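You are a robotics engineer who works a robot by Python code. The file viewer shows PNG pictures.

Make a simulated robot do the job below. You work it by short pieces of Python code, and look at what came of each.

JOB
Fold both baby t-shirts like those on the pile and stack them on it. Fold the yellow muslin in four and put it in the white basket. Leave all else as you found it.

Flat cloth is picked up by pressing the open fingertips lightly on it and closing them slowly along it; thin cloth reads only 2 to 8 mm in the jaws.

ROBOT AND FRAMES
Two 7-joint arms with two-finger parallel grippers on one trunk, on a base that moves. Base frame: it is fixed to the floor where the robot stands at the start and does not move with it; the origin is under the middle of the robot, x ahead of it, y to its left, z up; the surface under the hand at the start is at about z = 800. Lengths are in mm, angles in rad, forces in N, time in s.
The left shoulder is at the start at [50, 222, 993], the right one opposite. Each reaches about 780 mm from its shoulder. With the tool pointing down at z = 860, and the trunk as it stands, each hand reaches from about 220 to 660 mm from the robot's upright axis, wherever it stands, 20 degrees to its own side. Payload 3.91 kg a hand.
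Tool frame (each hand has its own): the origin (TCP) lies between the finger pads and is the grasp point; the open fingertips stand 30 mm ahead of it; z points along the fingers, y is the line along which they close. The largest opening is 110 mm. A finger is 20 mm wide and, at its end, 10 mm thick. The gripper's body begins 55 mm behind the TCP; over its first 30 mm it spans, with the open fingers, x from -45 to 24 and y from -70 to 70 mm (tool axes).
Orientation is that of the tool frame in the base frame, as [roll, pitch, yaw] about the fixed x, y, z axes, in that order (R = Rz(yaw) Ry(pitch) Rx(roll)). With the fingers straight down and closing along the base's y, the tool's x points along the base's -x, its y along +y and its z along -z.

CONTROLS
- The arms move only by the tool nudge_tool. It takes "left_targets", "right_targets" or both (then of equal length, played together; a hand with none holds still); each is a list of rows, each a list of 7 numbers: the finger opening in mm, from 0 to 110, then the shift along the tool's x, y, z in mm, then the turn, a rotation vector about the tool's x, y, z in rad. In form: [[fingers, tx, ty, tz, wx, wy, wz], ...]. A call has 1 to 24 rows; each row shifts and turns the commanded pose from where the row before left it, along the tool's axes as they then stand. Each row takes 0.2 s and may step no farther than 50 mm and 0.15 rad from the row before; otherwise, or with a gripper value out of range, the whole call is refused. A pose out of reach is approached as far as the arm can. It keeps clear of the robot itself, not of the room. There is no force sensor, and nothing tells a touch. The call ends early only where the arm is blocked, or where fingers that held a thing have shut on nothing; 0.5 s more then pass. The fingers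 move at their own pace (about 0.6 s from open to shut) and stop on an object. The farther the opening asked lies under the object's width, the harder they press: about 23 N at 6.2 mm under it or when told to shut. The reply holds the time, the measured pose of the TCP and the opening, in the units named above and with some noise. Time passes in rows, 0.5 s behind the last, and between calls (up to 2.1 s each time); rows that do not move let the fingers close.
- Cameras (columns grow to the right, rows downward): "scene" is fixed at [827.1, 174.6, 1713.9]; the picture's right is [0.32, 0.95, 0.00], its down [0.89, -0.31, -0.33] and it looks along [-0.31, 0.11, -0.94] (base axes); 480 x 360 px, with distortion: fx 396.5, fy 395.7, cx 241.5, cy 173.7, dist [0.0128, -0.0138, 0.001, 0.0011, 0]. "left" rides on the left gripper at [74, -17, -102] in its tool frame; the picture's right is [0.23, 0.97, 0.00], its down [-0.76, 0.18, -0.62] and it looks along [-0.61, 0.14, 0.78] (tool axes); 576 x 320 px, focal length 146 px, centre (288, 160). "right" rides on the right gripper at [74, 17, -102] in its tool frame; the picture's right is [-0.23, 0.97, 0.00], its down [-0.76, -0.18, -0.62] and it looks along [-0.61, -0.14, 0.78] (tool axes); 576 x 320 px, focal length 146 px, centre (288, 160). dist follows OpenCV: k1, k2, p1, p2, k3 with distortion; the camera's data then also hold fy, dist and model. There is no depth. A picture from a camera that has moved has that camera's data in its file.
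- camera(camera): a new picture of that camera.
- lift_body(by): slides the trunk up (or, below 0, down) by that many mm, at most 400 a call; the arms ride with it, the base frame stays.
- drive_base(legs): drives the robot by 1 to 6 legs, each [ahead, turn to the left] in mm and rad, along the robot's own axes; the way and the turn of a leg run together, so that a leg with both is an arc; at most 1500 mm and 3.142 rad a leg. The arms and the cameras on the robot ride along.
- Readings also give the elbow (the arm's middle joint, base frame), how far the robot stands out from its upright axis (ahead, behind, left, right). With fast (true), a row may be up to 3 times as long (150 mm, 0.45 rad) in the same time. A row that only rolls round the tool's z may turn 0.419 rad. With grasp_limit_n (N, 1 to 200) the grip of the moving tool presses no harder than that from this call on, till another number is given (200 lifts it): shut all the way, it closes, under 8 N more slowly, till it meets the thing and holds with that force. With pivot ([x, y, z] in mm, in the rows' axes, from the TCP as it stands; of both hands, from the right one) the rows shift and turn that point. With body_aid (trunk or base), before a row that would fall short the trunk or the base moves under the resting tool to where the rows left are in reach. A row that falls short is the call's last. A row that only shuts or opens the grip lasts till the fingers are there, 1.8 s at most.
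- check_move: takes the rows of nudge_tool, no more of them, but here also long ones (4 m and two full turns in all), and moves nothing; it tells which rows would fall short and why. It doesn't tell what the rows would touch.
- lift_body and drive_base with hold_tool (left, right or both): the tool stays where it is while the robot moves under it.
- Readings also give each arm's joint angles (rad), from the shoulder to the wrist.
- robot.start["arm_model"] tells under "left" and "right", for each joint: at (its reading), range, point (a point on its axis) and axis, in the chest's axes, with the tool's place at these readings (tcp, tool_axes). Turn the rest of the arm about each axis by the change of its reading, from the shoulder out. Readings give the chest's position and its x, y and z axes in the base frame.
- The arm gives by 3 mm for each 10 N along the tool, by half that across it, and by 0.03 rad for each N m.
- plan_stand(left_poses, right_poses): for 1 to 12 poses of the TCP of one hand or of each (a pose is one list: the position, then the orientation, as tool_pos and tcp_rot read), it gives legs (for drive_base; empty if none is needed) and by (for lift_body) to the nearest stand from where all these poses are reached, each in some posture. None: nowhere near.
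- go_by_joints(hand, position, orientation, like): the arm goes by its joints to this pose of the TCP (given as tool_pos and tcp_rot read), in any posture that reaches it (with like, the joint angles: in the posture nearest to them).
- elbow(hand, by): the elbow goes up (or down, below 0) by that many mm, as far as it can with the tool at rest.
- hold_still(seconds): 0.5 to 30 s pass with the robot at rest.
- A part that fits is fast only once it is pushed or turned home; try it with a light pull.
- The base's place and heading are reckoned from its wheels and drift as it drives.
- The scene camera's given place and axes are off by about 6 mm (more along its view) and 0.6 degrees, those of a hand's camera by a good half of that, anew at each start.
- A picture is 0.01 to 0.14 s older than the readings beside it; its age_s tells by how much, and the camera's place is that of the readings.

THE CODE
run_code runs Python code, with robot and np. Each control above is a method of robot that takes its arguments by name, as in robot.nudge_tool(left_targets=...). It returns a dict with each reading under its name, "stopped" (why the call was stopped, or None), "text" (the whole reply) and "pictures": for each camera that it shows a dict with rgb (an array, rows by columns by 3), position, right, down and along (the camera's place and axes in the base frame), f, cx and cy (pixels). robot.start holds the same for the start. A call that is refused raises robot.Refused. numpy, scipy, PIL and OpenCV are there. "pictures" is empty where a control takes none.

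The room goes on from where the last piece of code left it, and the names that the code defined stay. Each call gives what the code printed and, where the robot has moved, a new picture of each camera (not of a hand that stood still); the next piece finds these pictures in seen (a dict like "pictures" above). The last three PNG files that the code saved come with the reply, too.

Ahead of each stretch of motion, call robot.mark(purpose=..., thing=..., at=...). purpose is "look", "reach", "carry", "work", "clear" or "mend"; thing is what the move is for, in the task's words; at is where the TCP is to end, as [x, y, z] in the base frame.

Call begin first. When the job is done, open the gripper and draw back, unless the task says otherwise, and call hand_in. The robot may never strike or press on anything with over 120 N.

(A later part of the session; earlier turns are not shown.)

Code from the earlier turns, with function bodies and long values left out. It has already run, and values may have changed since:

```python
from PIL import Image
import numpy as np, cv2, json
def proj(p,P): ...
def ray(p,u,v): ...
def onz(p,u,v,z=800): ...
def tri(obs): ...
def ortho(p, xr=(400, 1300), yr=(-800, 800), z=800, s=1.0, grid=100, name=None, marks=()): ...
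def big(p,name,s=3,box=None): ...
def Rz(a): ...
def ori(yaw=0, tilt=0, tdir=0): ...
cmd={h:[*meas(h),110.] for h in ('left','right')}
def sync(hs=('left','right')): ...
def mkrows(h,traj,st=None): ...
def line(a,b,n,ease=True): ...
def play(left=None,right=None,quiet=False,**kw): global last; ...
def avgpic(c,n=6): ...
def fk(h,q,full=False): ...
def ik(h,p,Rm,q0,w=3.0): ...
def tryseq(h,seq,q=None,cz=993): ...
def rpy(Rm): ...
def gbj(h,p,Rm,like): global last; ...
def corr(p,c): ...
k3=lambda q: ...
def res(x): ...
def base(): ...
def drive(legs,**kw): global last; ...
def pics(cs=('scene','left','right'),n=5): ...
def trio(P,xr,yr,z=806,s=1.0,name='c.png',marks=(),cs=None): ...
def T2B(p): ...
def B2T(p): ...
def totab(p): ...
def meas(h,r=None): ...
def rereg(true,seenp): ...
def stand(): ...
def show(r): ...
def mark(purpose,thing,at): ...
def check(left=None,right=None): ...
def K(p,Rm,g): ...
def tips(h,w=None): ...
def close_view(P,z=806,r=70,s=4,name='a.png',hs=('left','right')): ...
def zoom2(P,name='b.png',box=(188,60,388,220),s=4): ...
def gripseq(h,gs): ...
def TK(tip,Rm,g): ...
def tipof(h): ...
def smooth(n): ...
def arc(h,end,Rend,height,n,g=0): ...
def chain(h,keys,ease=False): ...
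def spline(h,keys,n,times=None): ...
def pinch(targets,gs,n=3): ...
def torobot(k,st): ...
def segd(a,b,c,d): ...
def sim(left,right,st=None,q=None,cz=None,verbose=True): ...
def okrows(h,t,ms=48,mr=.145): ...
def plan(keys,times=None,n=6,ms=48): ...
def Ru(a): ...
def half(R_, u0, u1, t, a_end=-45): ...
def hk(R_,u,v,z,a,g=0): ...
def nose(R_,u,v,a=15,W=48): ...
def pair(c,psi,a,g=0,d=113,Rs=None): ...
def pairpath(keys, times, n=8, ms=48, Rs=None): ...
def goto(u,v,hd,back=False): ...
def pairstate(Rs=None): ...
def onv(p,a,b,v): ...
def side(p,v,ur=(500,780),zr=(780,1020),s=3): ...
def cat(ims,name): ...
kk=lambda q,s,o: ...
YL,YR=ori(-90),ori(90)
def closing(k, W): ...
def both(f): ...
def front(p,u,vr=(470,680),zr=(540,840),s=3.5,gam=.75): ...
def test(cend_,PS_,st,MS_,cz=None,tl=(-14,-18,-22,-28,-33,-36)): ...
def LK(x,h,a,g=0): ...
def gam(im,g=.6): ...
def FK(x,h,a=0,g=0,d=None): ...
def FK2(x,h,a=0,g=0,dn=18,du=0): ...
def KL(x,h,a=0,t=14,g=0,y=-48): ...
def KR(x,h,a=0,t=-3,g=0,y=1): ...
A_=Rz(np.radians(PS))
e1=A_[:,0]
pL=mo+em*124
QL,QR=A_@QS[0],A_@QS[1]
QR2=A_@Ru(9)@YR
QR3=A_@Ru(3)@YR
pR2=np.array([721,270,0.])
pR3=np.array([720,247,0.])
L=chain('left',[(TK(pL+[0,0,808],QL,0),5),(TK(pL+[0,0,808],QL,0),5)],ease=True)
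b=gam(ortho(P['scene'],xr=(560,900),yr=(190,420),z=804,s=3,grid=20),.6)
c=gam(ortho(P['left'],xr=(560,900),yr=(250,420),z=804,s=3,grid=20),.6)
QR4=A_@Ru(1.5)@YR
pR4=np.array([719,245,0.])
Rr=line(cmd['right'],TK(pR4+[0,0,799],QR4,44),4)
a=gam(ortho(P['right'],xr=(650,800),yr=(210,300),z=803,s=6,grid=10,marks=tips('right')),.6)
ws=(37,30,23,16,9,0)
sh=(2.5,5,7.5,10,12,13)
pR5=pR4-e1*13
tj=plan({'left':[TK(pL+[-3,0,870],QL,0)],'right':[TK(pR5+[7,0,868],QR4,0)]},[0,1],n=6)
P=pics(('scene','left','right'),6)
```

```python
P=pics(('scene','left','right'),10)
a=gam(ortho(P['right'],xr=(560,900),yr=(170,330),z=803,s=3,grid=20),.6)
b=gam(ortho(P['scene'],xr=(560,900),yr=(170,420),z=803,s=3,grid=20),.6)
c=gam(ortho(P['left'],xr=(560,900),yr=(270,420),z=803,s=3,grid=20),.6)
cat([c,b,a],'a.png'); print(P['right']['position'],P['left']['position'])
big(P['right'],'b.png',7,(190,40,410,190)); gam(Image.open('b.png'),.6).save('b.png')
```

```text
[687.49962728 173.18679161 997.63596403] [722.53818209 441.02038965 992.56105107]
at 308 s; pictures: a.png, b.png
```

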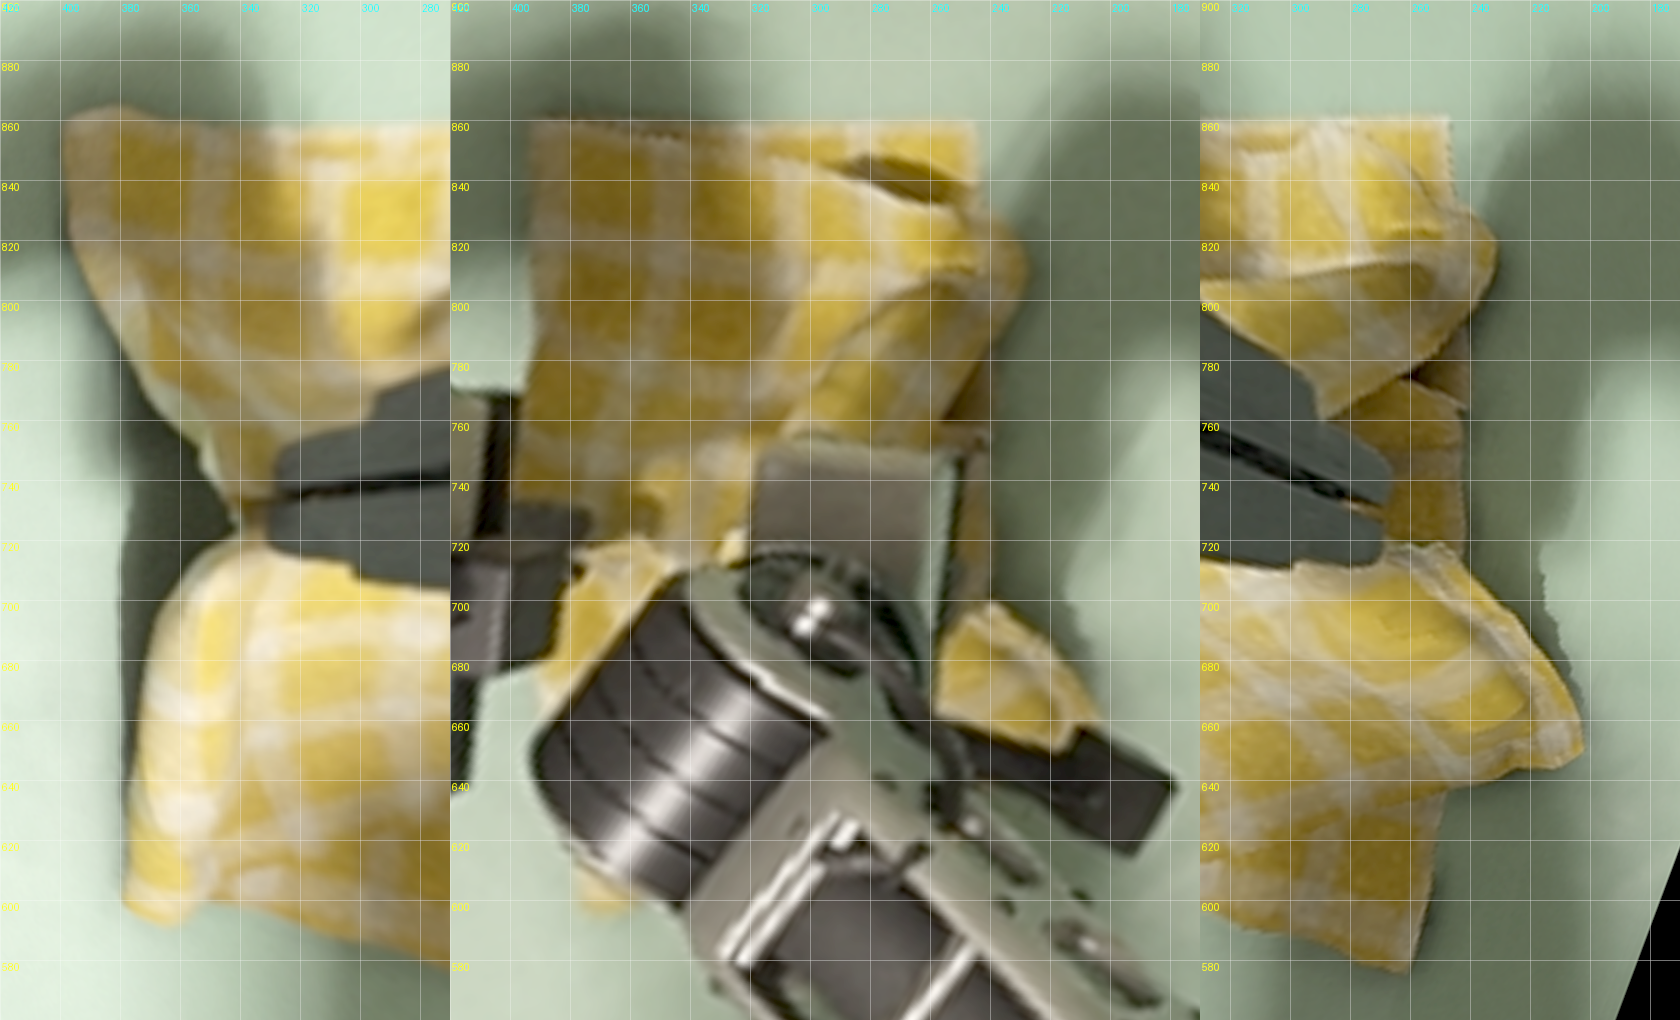

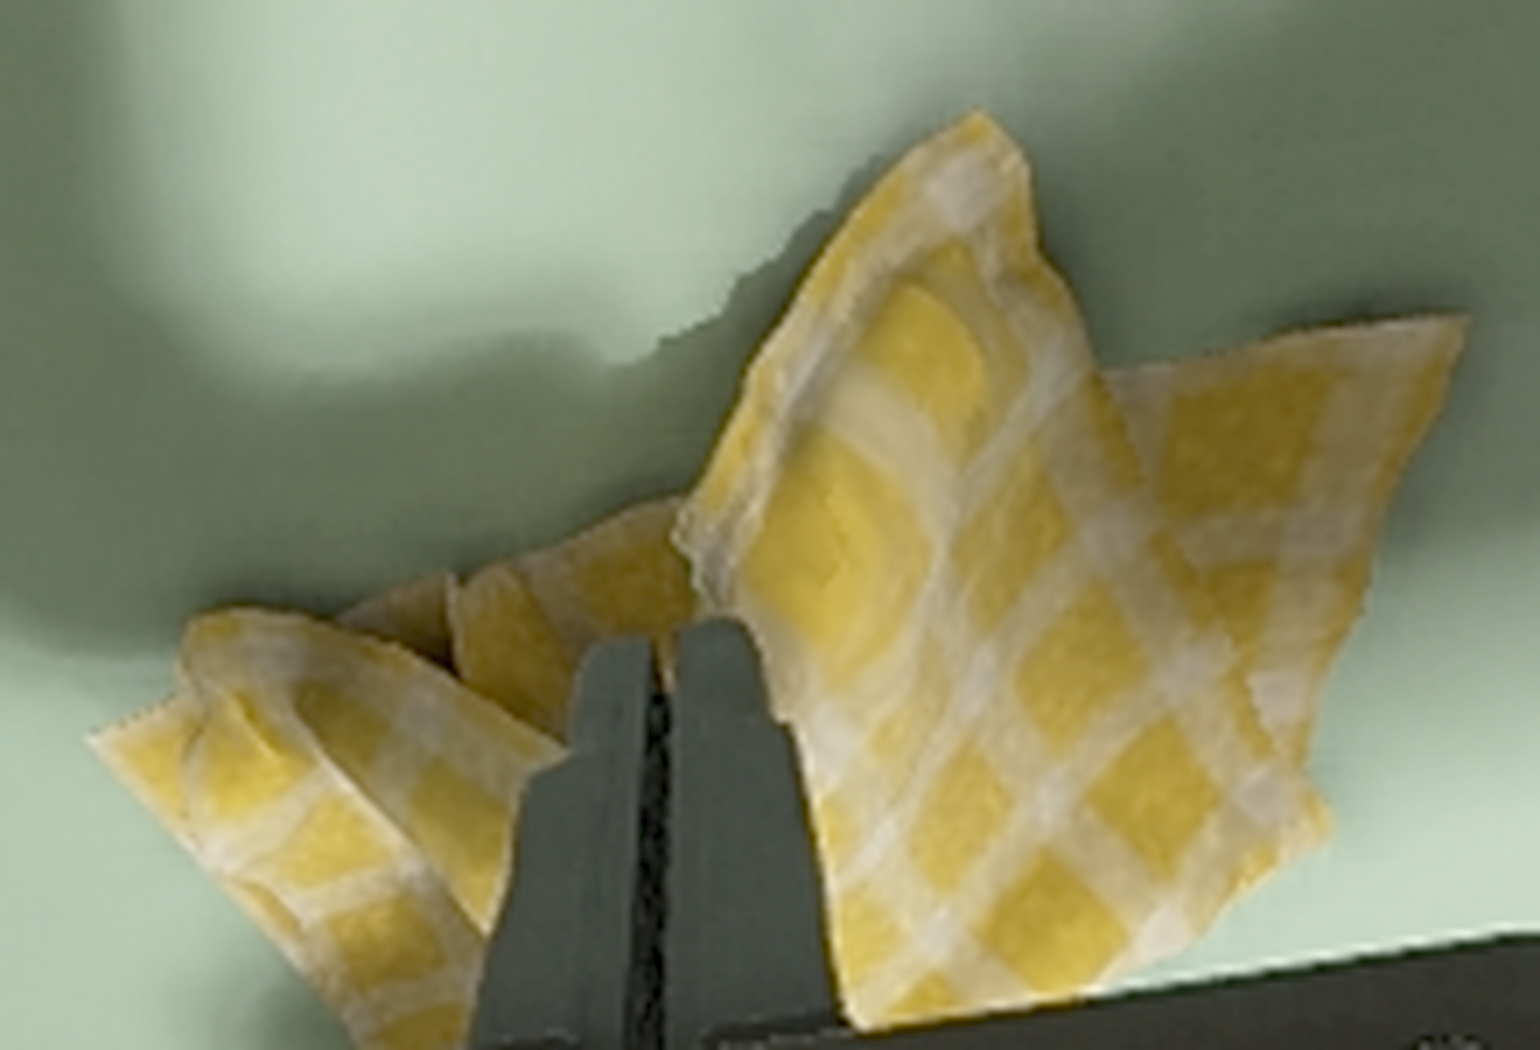

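```python
mark('mend','yellow muslin',(590,280,890))
tl=tipof('left'); tr=tipof('right'); RLc=cmd['left'][1]; RRc=cmd['right'][1]
L=[TK(tl,RLc,26),TK(tl+[2,2,8],RLc,28)]; Rr=[TK(tr,RRc,0)]*2
sv={h:list(cmd[h]) for h in cmd}; cmd['left']=list(L[-1])
tA=plan({'left':[TK((775,385,900),ori(-108,5,0),28),TK((850,350,895),ori(-150,13,0),28)],
         'right':[TK((708,258,873),RRc,0),TK((685,330,880),A_@Ru(6)@YR,0)]},[0,.45,1],n=8)
L+=tA['left']; Rr+=tA['right']
for h in cmd: cmd[h]=list(tA[h][-1])
k=tA['right'][-1]
L+=[TK((851,343,892),ori(-153,13,0),28),TK((852,333,888),ori(-158,13,0),28)]; Rr+=[(k[0],k[1],24),(k[0]+[-2,0,10],k[1],28)]
cmd['left']=list(L[-1]); cmd['right']=list(Rr[-1])
tB=plan({'left':[TK((850,275,860),ori(-180,14,0),28)],'right':[TK((588,272,868),ori(0),28)]},[0,1],n=8)
L+=tB['left']; Rr+=tB['right']
for h in cmd: cmd[h]=sv[h]
print(len(L)); sim(L[::2],Rr[::2])
if check(L,Rr): play(left=L,right=Rr)
P=pics(('scene','left','right'),6)
trio(P,(520,920),(170,440),z=803,s=1.85,name='c.png'); gam(Image.open('c.png'),.65).save('c.png')
```

```text
31
0  l e0.0/0.000 q[1.59, 0.65, -1.79, 1.63, 1.61, -1.3, -0.51] r e0.0/0.000 q[1.68, 0.02, -1.97, 1.2, 1.85, -1.23, -0.56] d 125
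1  l e0.0/0.000 q[1.61, 0.66, -1.79, 1.62, 1.62, -1.32, -0.54] r e0.0/0.000 q[1.69, 0.02, -1.97, 1.2, 1.85, -1.23, -0.56] d 130
2  l e0.0/0.000 q[1.64, 0.66, -1.79, 1.61, 1.61, -1.34, -0.61] r e0.0/0.000 q[1.69, 0.02, -1.97, 1.2, 1.85, -1.23, -0.55] d 138
3  l e0.0/0.000 q[1.66, 0.65, -1.79, 1.56, 1.59, -1.36, -0.72] r e0.0/0.000 q[1.69, 0.01, -1.96, 1.21, 1.85, -1.23, -0.54] d 142
4  l e0.0/0.000 q[1.66, 0.62, -1.8, 1.49, 1.55, -1.35, -0.92] r e0.0/0.000 q[1.7, 0.0, -1.96, 1.22, 1.85, -1.22, -0.51] d 140
5  l e0.0/0.000 q[1.65, 0.56, -1.81, 1.39, 1.53, -1.32, -1.21] r e0.0/0.000 q[1.7, -0.03, -1.94, 1.24, 1.85, -1.2, -0.47] d 129
6  l e0.0/0.000 q[1.64, 0.49, -1.81, 1.29, 1.51, -1.29, -1.45] r e0.0/0.000 q[1.7, -0.07, -1.93, 1.24, 1.86, -1.19, -0.43] d 123
7  l e0.0/0.000 q[1.63, 0.44, -1.81, 1.21, 1.5, -1.26, -1.6] r e0.0/0.000 q[1.69, -0.1, -1.92, 1.23, 1.86, -1.18, -0.4] d 120
8  l e0.0/0.000 q[1.61, 0.38, -1.81, 1.15, 1.5, -1.26, -1.74] r e0.0/0.000 q[1.71, -0.09, -1.91, 1.25, 1.87, -1.19, -0.39] d 111
9  l e0.0/0.000 q[1.61, 0.37, -1.81, 1.14, 1.5, -1.25, -1.77] r e0.0/0.000 q[1.73, -0.07, -1.93, 1.31, 1.86, -1.17, -0.24] d 117
10  l e0.0/0.000 q[1.6, 0.34, -1.82, 1.12, 1.5, -1.25, -1.82] r e0.0/0.000 q[1.76, -0.05, -1.96, 1.4, 1.86, -1.14, 0.02] d 126
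11  l e0.0/0.000 q[1.59, 0.31, -1.82, 1.09, 1.49, -1.24, -1.88] r e0.0/0.000 q[1.8, -0.02, -2.0, 1.5, 1.85, -1.1, 0.33] d 137
12  l e0.0/0.000 q[1.58, 0.28, -1.82, 1.06, 1.49, -1.23, -1.94] r e0.0/0.000 q[1.84, -0.0, -2.04, 1.59, 1.85, -1.07, 0.66] d 147
13  l e0.0/0.000 q[1.56, 0.24, -1.83, 1.03, 1.49, -1.22, -2.01] r e0.0/0.000 q[1.88, 0.01, -2.08, 1.67, 1.86, -1.03, 0.96] d 157
14  l e0.0/0.000 q[1.56, 0.21, -1.83, 1.0, 1.48, -1.22, -2.06] r e0.0/0.000 q[1.91, 0.02, -2.11, 1.73, 1.87, -1.0, 1.19] d 164
15  l e0.0/0.000 q[1.55, 0.2, -1.83, 0.98, 1.48, -1.21, -2.09] r e0.0/0.000 q[1.93, 0.02, -2.13, 1.76, 1.87, -0.99, 1.33] d 168
check: every row is in reach
t 315.2 stopped None
left [843.6 274.4 890.4] err [ 0.9 -0.6  1.3] 0.006 grip 29.0 q [1.54, 0.19, -1.81, 0.98, 1.47, -1.22, -2.09]
right [588.8 270.9 899.2] err [ 0.8 -1.1  1.2] 0.006 grip 28.3 q [1.94, 0.03, -2.13, 1.78, 1.86, -0.99, 1.35]
chest z 1147.0 stand [232.2   317.945  -0.216]
at 315 s; pictures: scene, right, left, c.png
```

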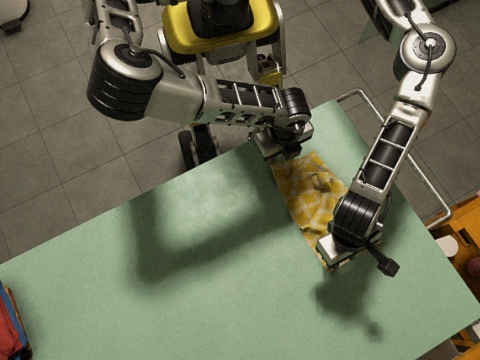

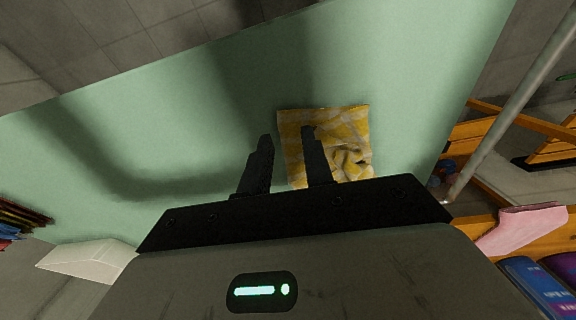

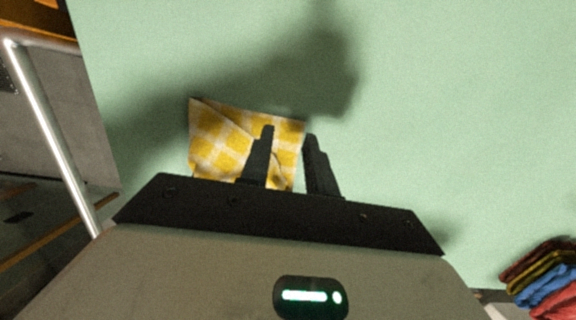

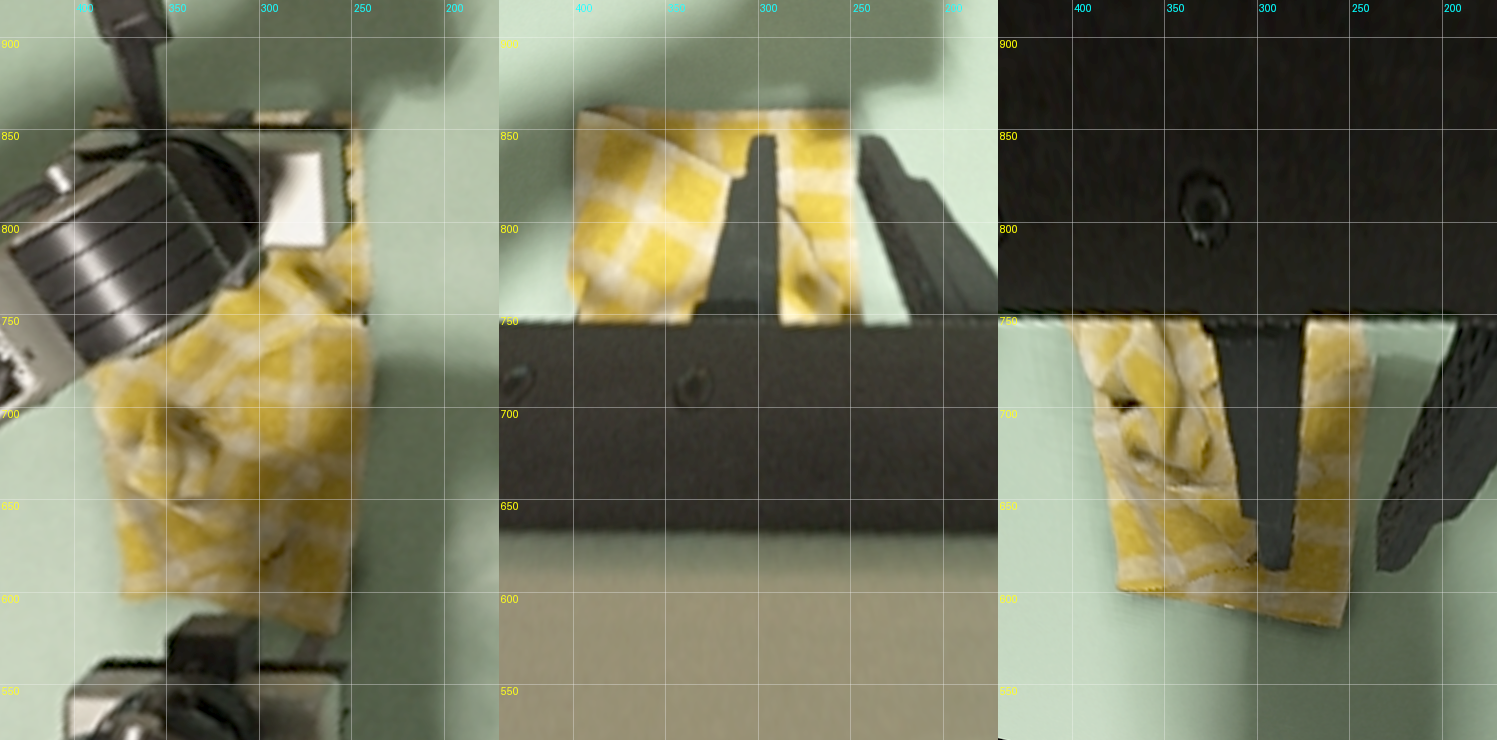

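```python
BL=ori(-180,8,0); BR=ori(-8)
pB=np.array([849.3,265.6,800.5]); pD=np.array([592.3,270.5,799.2])
mark('mend','yellow muslin',pB+[0,0,30])
tj=plan({'left':[TK(pB+[0,0,20],BL,28),TK(pB,BL,28)],'right':[TK(pD+[0,0,22],BR,28),TK(pD,BR,28)]},[0,.6,1],n=6)
if check(tj['left'],tj['right']): play(**tj)
P=pics(('left','right'),6)
a=gam(ortho(P['left'],xr=(790,890),yr=(220,320),z=802,s=7,grid=10,marks=tips('left')),.7)
b=gam(ortho(P['right'],xr=(550,650),yr=(220,320),z=802,s=7,grid=10,marks=tips('right')),.55)
cat([a,b],'a.png')
```

```text
check: every row is in reach
t 317.0 stopped None
left [846.4 265.  832. ] err [ 1.2 -0.6  1.8] 0.007 grip 25.9 q [1.4, 0.04, -1.77, 0.64, 1.52, -1.22, -2.29]
right [593.7 270.  831.3] err [ 1.4 -0.5  2.1] 0.006 grip 28.3 q [1.8, -0.04, -2.25, 1.69, 1.77, -0.87, 1.5]
chest z 1146.6 stand [232.2   317.945  -0.216]
at 317 s; pictures: scene, right, left, a.png
```

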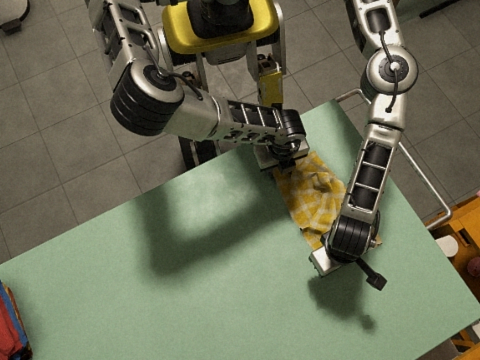

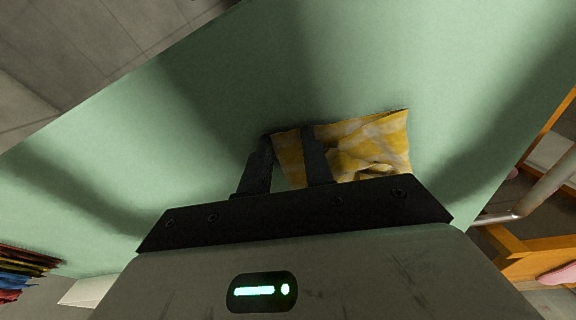

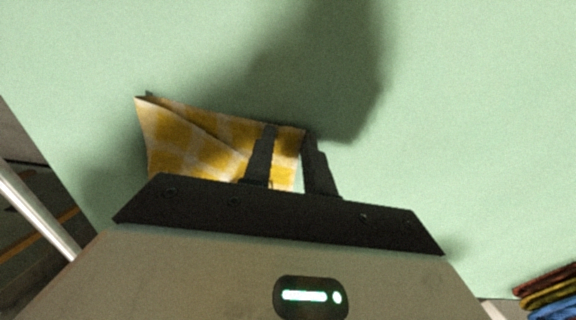

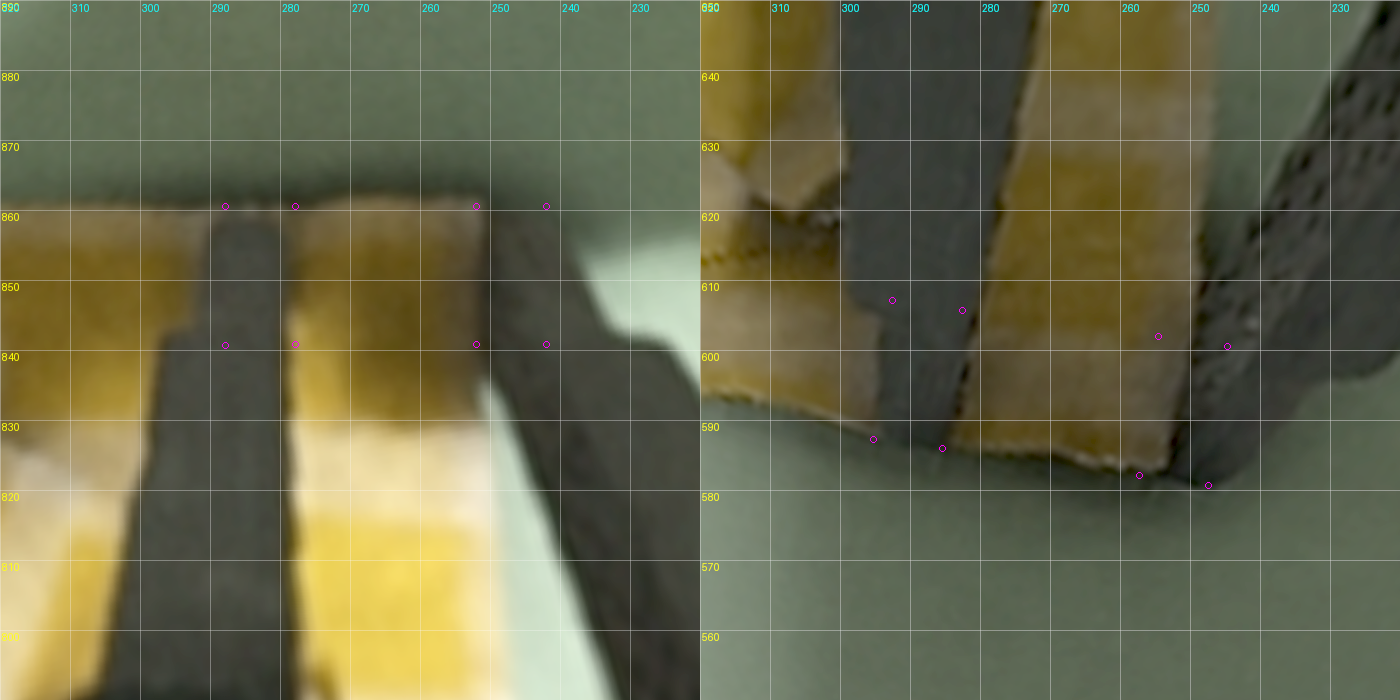

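```python
ws=(26,19,12,0)
play(left=[TK(pB+[0,0,-0.7],BL,w) for w in ws],right=[TK(pD,BR,w) for w in ws])
tj=plan({'left':[TK(pB+[0,8,50],ori(-182,10,0),0)],'right':[TK(pD+[-8,10,50],ori(-6),0)]},[0,1],n=4)
play(**tj)
P=pics(('scene','left','right'),6)
big(P['scene'],'c.png',6,(250,120,420,290)); gam(Image.open('c.png'),.7).save('c.png')
zoom2(P,'a.png',box=(138,40,438,220),s=3); gam(Image.open('a.png'),.7).save('a.png')
```

```text
t 323.5 stopped None
left [845.5 264.4 831.9] err [ 0.3 -1.2  2.4] 0.003 grip 1.8 q [1.4, 0.03, -1.76, 0.62, 1.52, -1.22, -2.3]
right [593.5 270.5 831.4] err [1.2 0.  2.2] 0.007 grip 2.4 q [1.8, -0.04, -2.25, 1.69, 1.77, -0.87, 1.5]
chest z 1146.5 stand [232.2   317.945  -0.216]
t 324.8 stopped None
left [845.1 273.2 881.3] err [ 1.  -0.4  1.3] 0.008 grip 1.8 q [1.52, 0.14, -1.79, 0.86, 1.54, -1.25, -2.23]
right [585.5 279.8 880.3] err [ 1.2 -0.7  1.1] 0.007 grip 2.4 q [1.9, -0.01, -2.15, 1.76, 1.83, -0.96, 1.48]
chest z 1146.2 stand [232.2   317.945  -0.216]
at 325 s; pictures: scene, right, left, c.png, a.png
```

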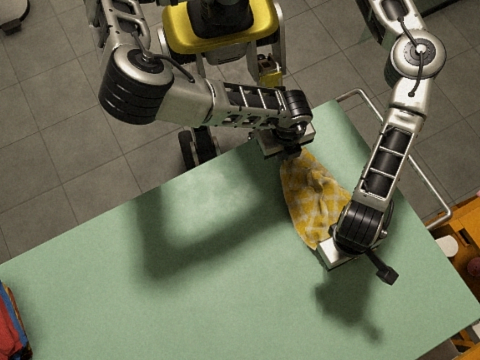

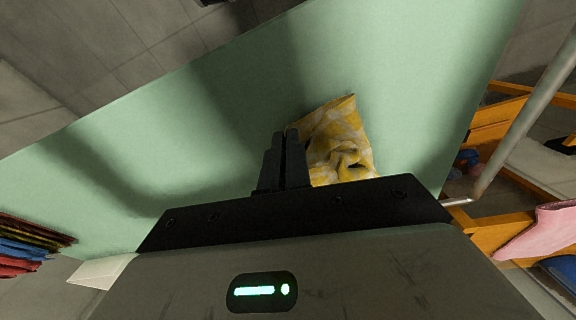

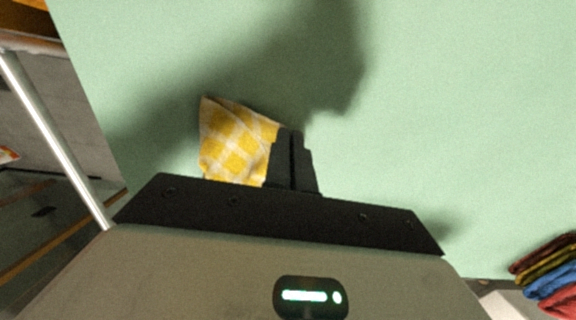

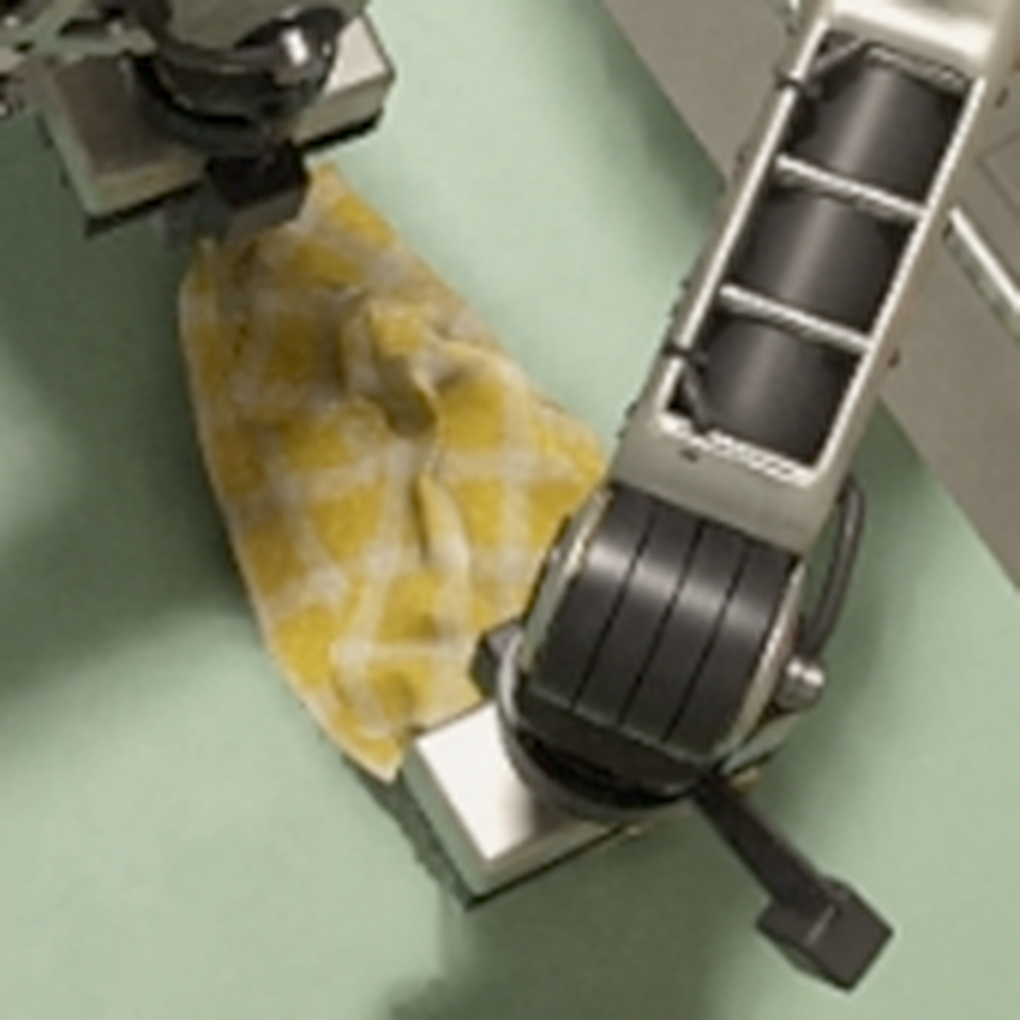

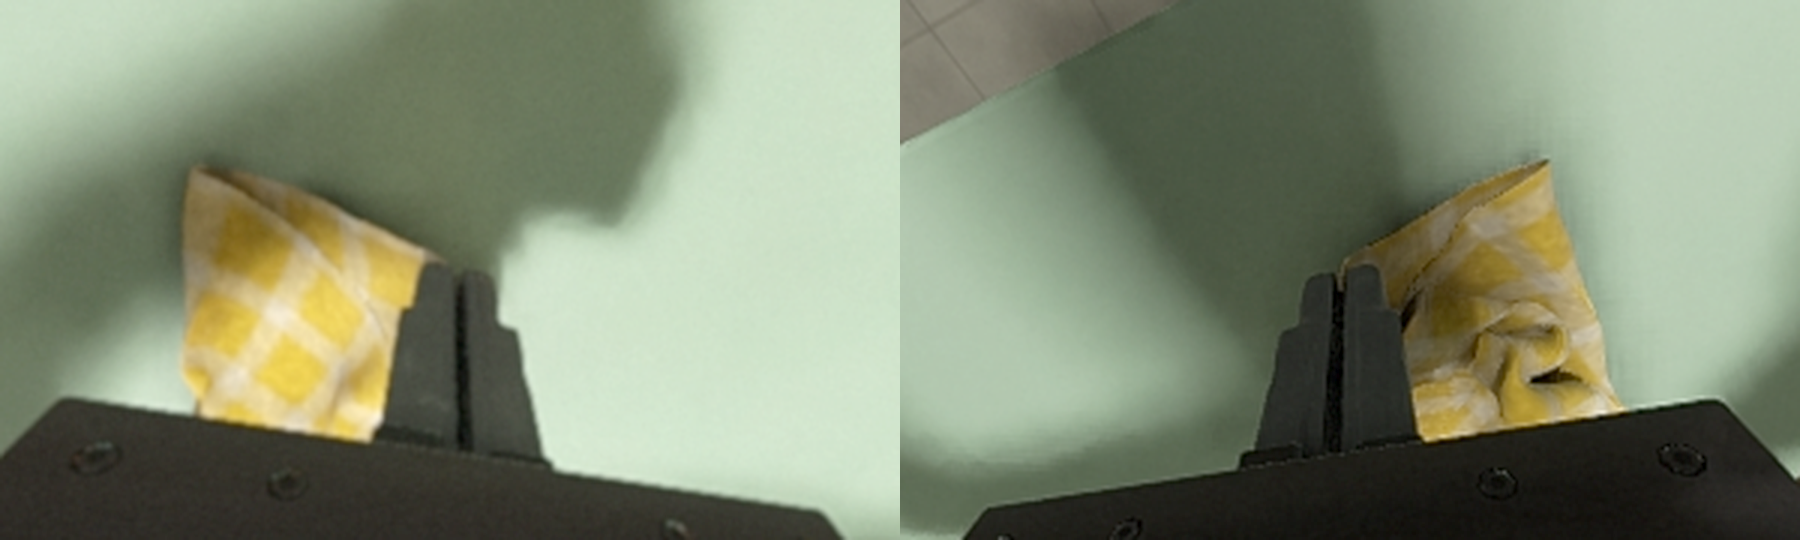

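```python
PS=-10; D=295; FS=(ori(-180,18,0),ori(0,-3,0)); A_=Rz(np.radians(PS)); e1=A_[:,0]; e2=A_[:,1]
c0=np.array([676.,226,0])
def FK(x,h,a=0,g=0,d=None): return pair(c0+e2*x+[0,0,801+h],PS,a,g,d or D,FS)
ks=[FK(30,170,-2,0,287),FK(-15,322,-5)]
tj=plan({h:[k[h] for k in ks] for h in ('left','right')},[0,.45,1],n=12)
q=sim(tj['left'][2::3],tj['right'][2::3])
lay=[FK(10,292,-4),FK(66,260,-3),FK(140,210,4),FK(188,155,13),FK(40,22,0)]
sim([k['left'] for k in lay],[k['right'] for k in lay],q=q)
print([(np.round(k['left'][0]).tolist(),np.round(k['right'][0]).tolist()) for k in ks+lay])
mark('mend','yellow muslin',ks[-1]['left'][0])
if check(tj['left'],tj['right']): play(**tj)
P=pics(('scene','left','right'),6)
big(P['scene'],'c.png',5,(200,20,420,290)); gam(Image.open('c.png'),.7).save('c.png')
zoom2(P,'a.png',box=(138,20,438,220),s=3); gam(Image.open('a.png'),.7).save('a.png')
```

```text
0  l e0.0/0.000 q[1.61, 0.2, -1.78, 1.06, 1.52, -1.28, -2.13] r e0.0/0.000 q[2.0, 0.03, -2.06, 1.84, 1.94, -1.05, 1.52] d 170
1  l e0.0/0.000 q[1.75, 0.2, -1.72, 1.16, 1.53, -1.34, -2.12] r e0.0/0.000 q[2.15, 0.1, -1.9, 1.88, 2.13, -1.23, 1.52] d 163
2  l e0.0/0.000 q[1.87, 0.1, -1.63, 0.97, 1.63, -1.47, -2.21] r e0.0/0.000 q[2.28, 0.2, -1.78, 1.84, 2.28, -1.44, 1.45] d 160
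3  l e0.0/0.000 q[1.94, -0.01, -1.59, 0.77, 1.67, -1.55, -2.3] r e0.0/0.000 q[2.35, 0.26, -1.73, 1.77, 2.35, -1.59, 1.38] d 155
0  l e0.0/0.000 q[1.9, 0.1, -1.62, 0.94, 1.64, -1.51, -2.25] r e0.0/0.000 q[2.3, 0.19, -1.75, 1.78, 2.32, -1.5, 1.43] d 161
1  l e0.0/0.000 q[1.87, 0.29, -1.65, 1.15, 1.61, -1.46, -2.23] r e0.0/0.000 q[2.25, 0.01, -1.77, 1.68, 2.29, -1.41, 1.47] d 161
2  l e0.0/0.000 q[1.82, 0.45, -1.74, 1.3, 1.52, -1.43, -2.26] r e0.0/0.000 q[2.13, -0.16, -1.79, 1.57, 2.2, -1.23, 1.52] d 155
3  l e0.0/0.000 q[1.77, 0.49, -1.85, 1.35, 1.4, -1.41, -2.26] r e0.0/0.000 q[1.96, -0.22, -1.83, 1.55, 2.03, -1.03, 1.59] d 155
4  l e0.0/0.000 q[1.47, 0.17, -1.83, 1.07, 1.33, -1.11, -2.09] r e0.0/0.000 q[1.86, -0.07, -2.19, 1.84, 1.8, -0.89, 1.67] d 167
[([814.0, 233.0, 1000.0], [542.0, 281.0, 1001.0]), ([810.0, 190.0, 1151.0], [530.0, 239.0, 1153.0]), ([814.0, 214.0, 1121.0], [534.0, 263.0, 1123.0]), ([824.0, 268.0, 1089.0], [544.0, 318.0, 1091.0]), ([836.0, 338.0, 1039.0], [556.0, 387.0, 1041.0]), ([844.0, 381.0, 984.0], [564.0, 430.0, 985.0]), ([819.0, 241.0, 852.0], [539.0, 291.0, 853.0])]
check: every row is in reach
t 327.8 stopped None
left [ 810.1  189.3 1153. ] err [ 0.1 -0.4  1.6] 0.005 grip 1.8 q [1.94, -0.02, -1.57, 0.77, 1.65, -1.55, -2.29]
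right [ 530.8  239.6 1154.1] err [0.6 0.5 1.3] 0.002 grip 2.1 q [2.36, 0.26, -1.74, 1.78, 2.36, -1.58, 1.38]
chest z 1147.9 stand [232.2   317.945  -0.216]
at 330 s; pictures: scene, right, left, c.png, a.png
```

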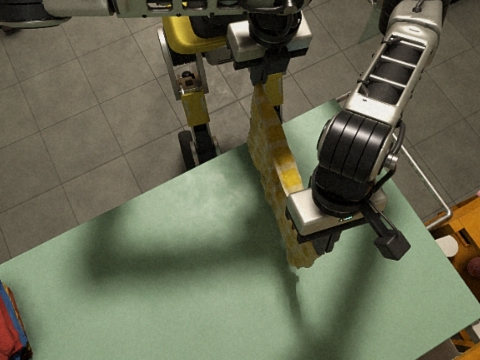

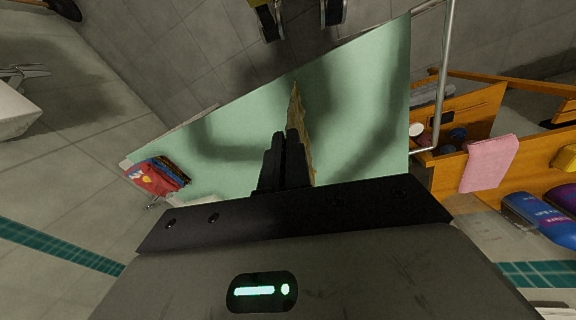

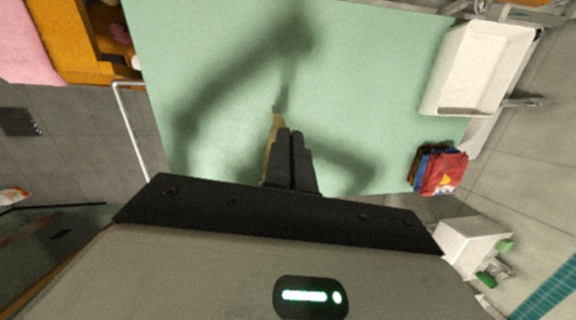

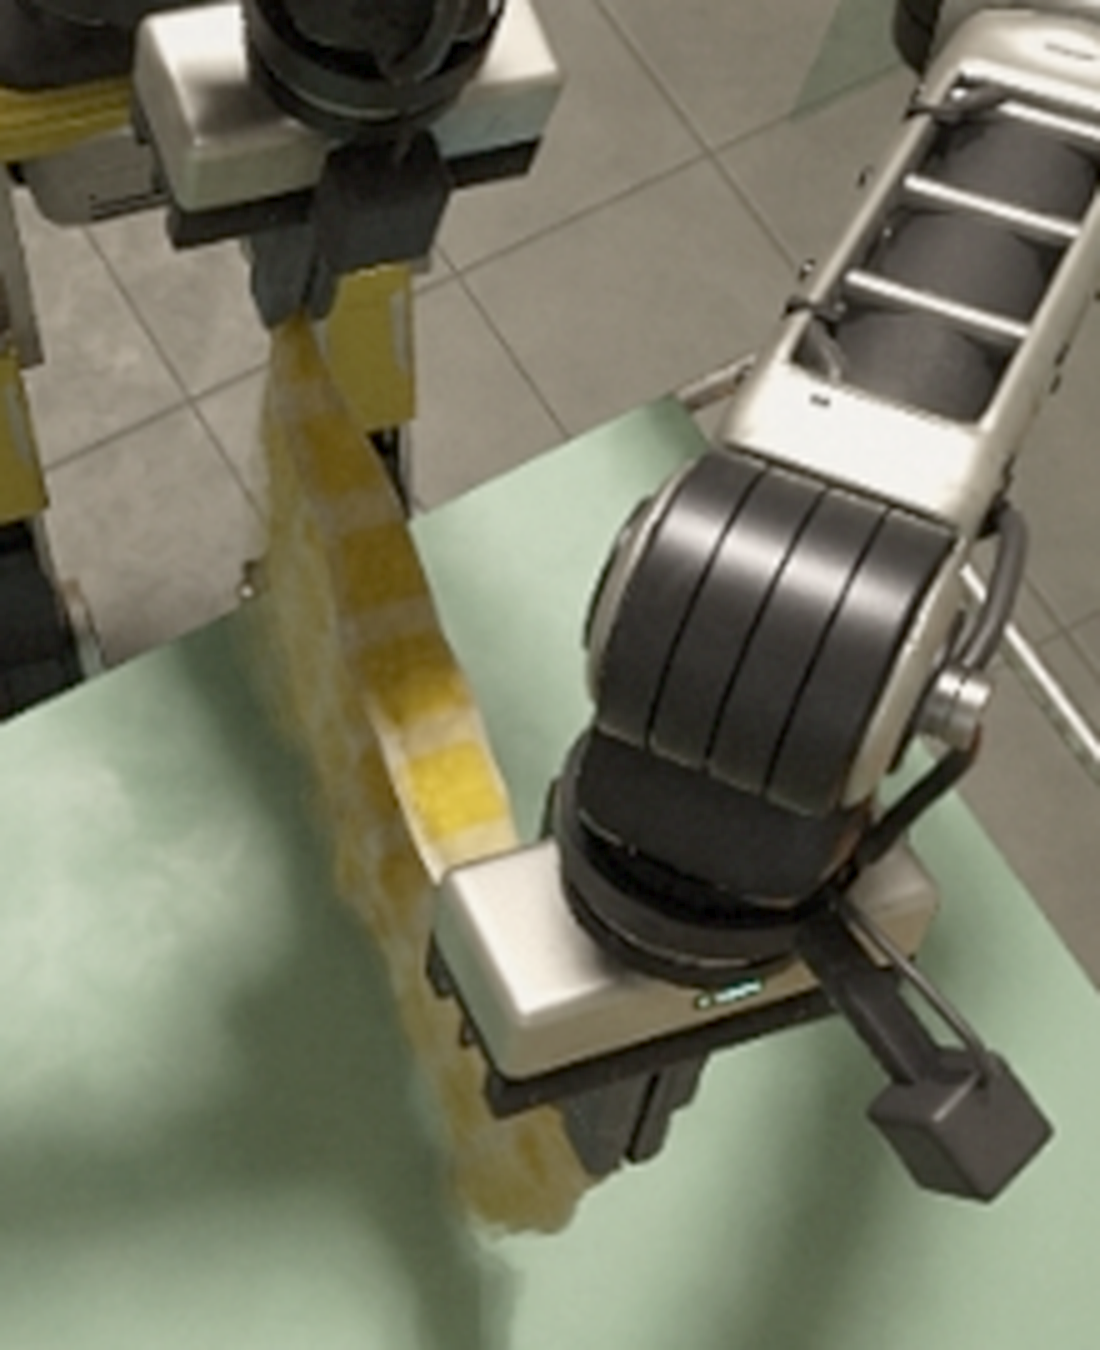

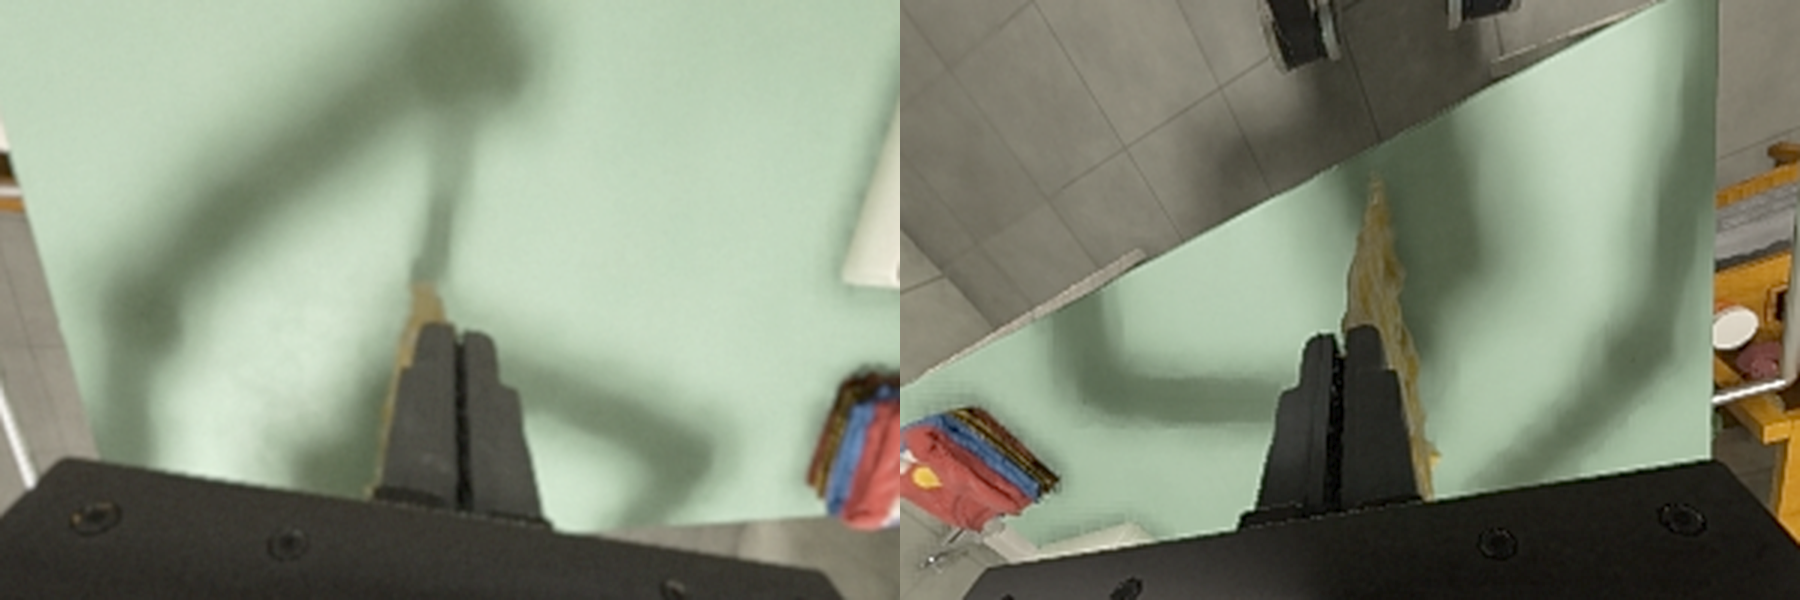

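```python
c0=c0+e1*7
lay=[FK(12,284,-4),FK(68,250,-3),FK(146,200,4),FK(194,147,13)]
mark('work','yellow muslin',lay[-1]['left'][0])
tj=plan({h:[k[h] for k in lay] for h in ('left','right')},[0,.19,.42,.74,1],n=14)
if check(tj['left'],tj['right']): play(**tj)
P=pics(('scene','left','right'),6)
trio(P,(480,900),(130,480),z=803,s=1.45,name='c.png'); gam(Image.open('c.png'),.7).save('c.png')
big(P['scene'],'a.png',5,(220,40,440,290)); gam(Image.open('a.png'),.7).save('a.png')
```

```text
check: every row is in reach
t 333.0 stopped None
left [852.5 385.2 976.8] err [ 0.9 -0.3  1. ] 0.003 grip 1.8 q [1.76, 0.48, -1.87, 1.31, 1.4, -1.38, -2.28]
right [572.8 435.  977.2] err [1.1 0.5 0. ] 0.005 grip 2.4 q [2.0, -0.25, -1.89, 1.52, 2.09, -0.97, 1.54]
chest z 1147.1 stand [232.2   317.945  -0.216]
at 333 s; pictures: scene, right, left, c.png, a.png
```

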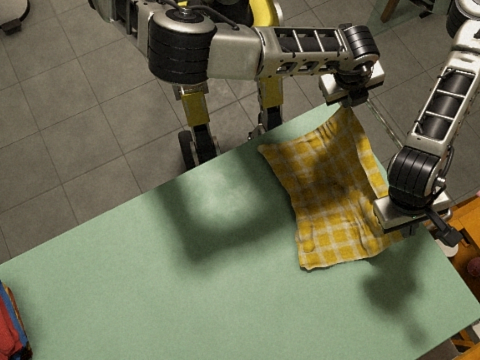

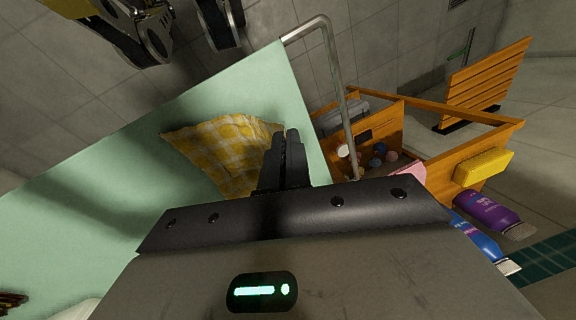

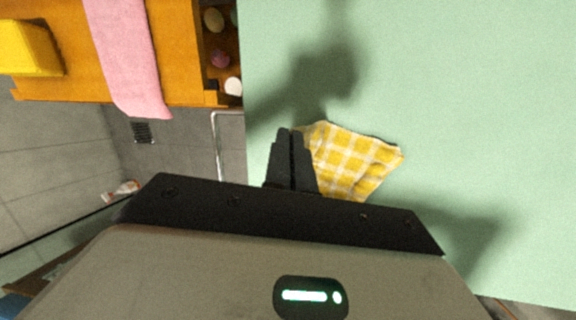

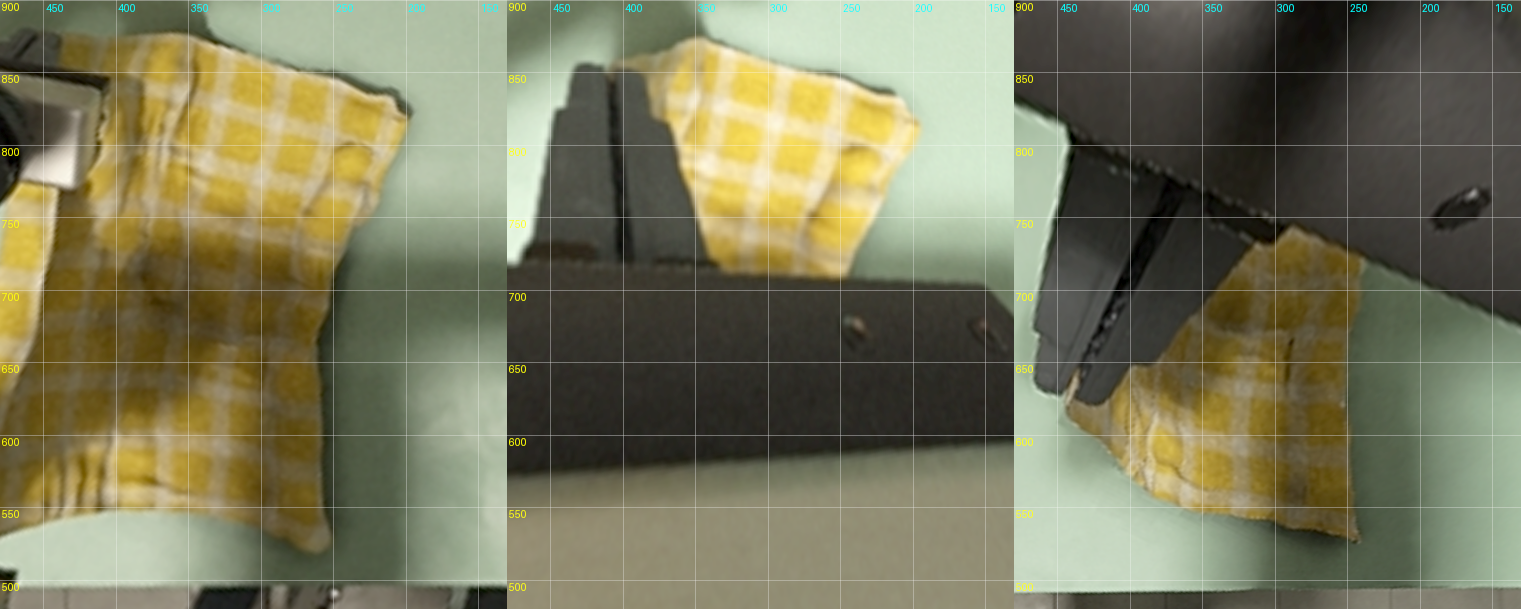

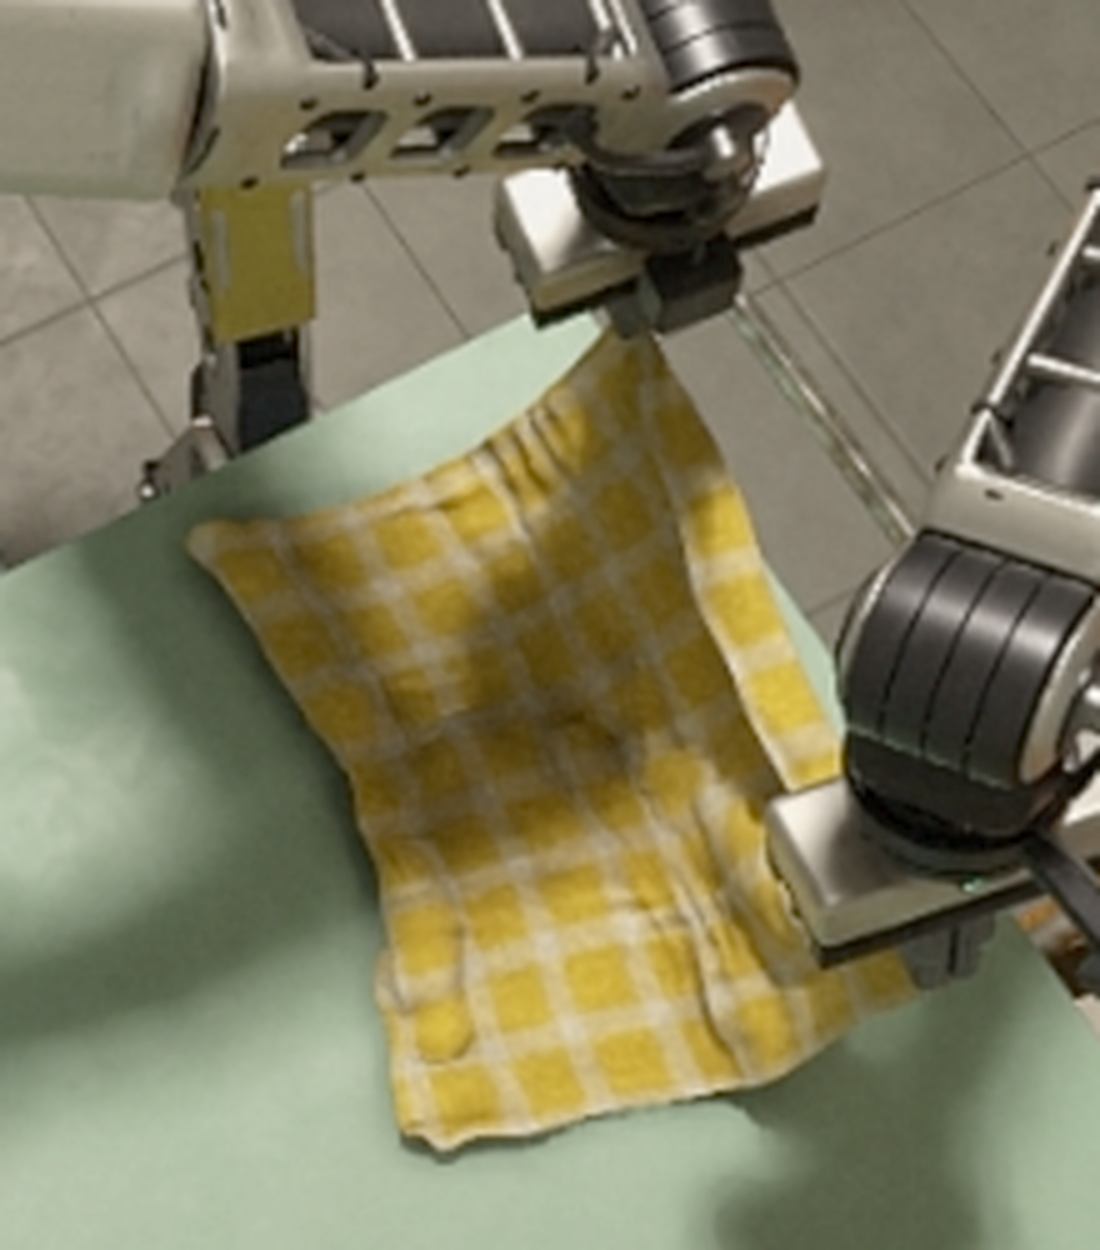

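```python
P=pics(('scene','left','right'),12)
gam(ortho(P['scene'],xr=(490,900),yr=(170,450),z=803,s=3,grid=20),.6).save('c.png')
big(P['right'],'b.png',8,(140,95,320,205)); gam(Image.open('b.png'),.55).save('b.png')
big(P['left'],'a.png',8,(270,100,430,215))
```

```text
at 333 s; pictures: c.png, b.png, a.png
```

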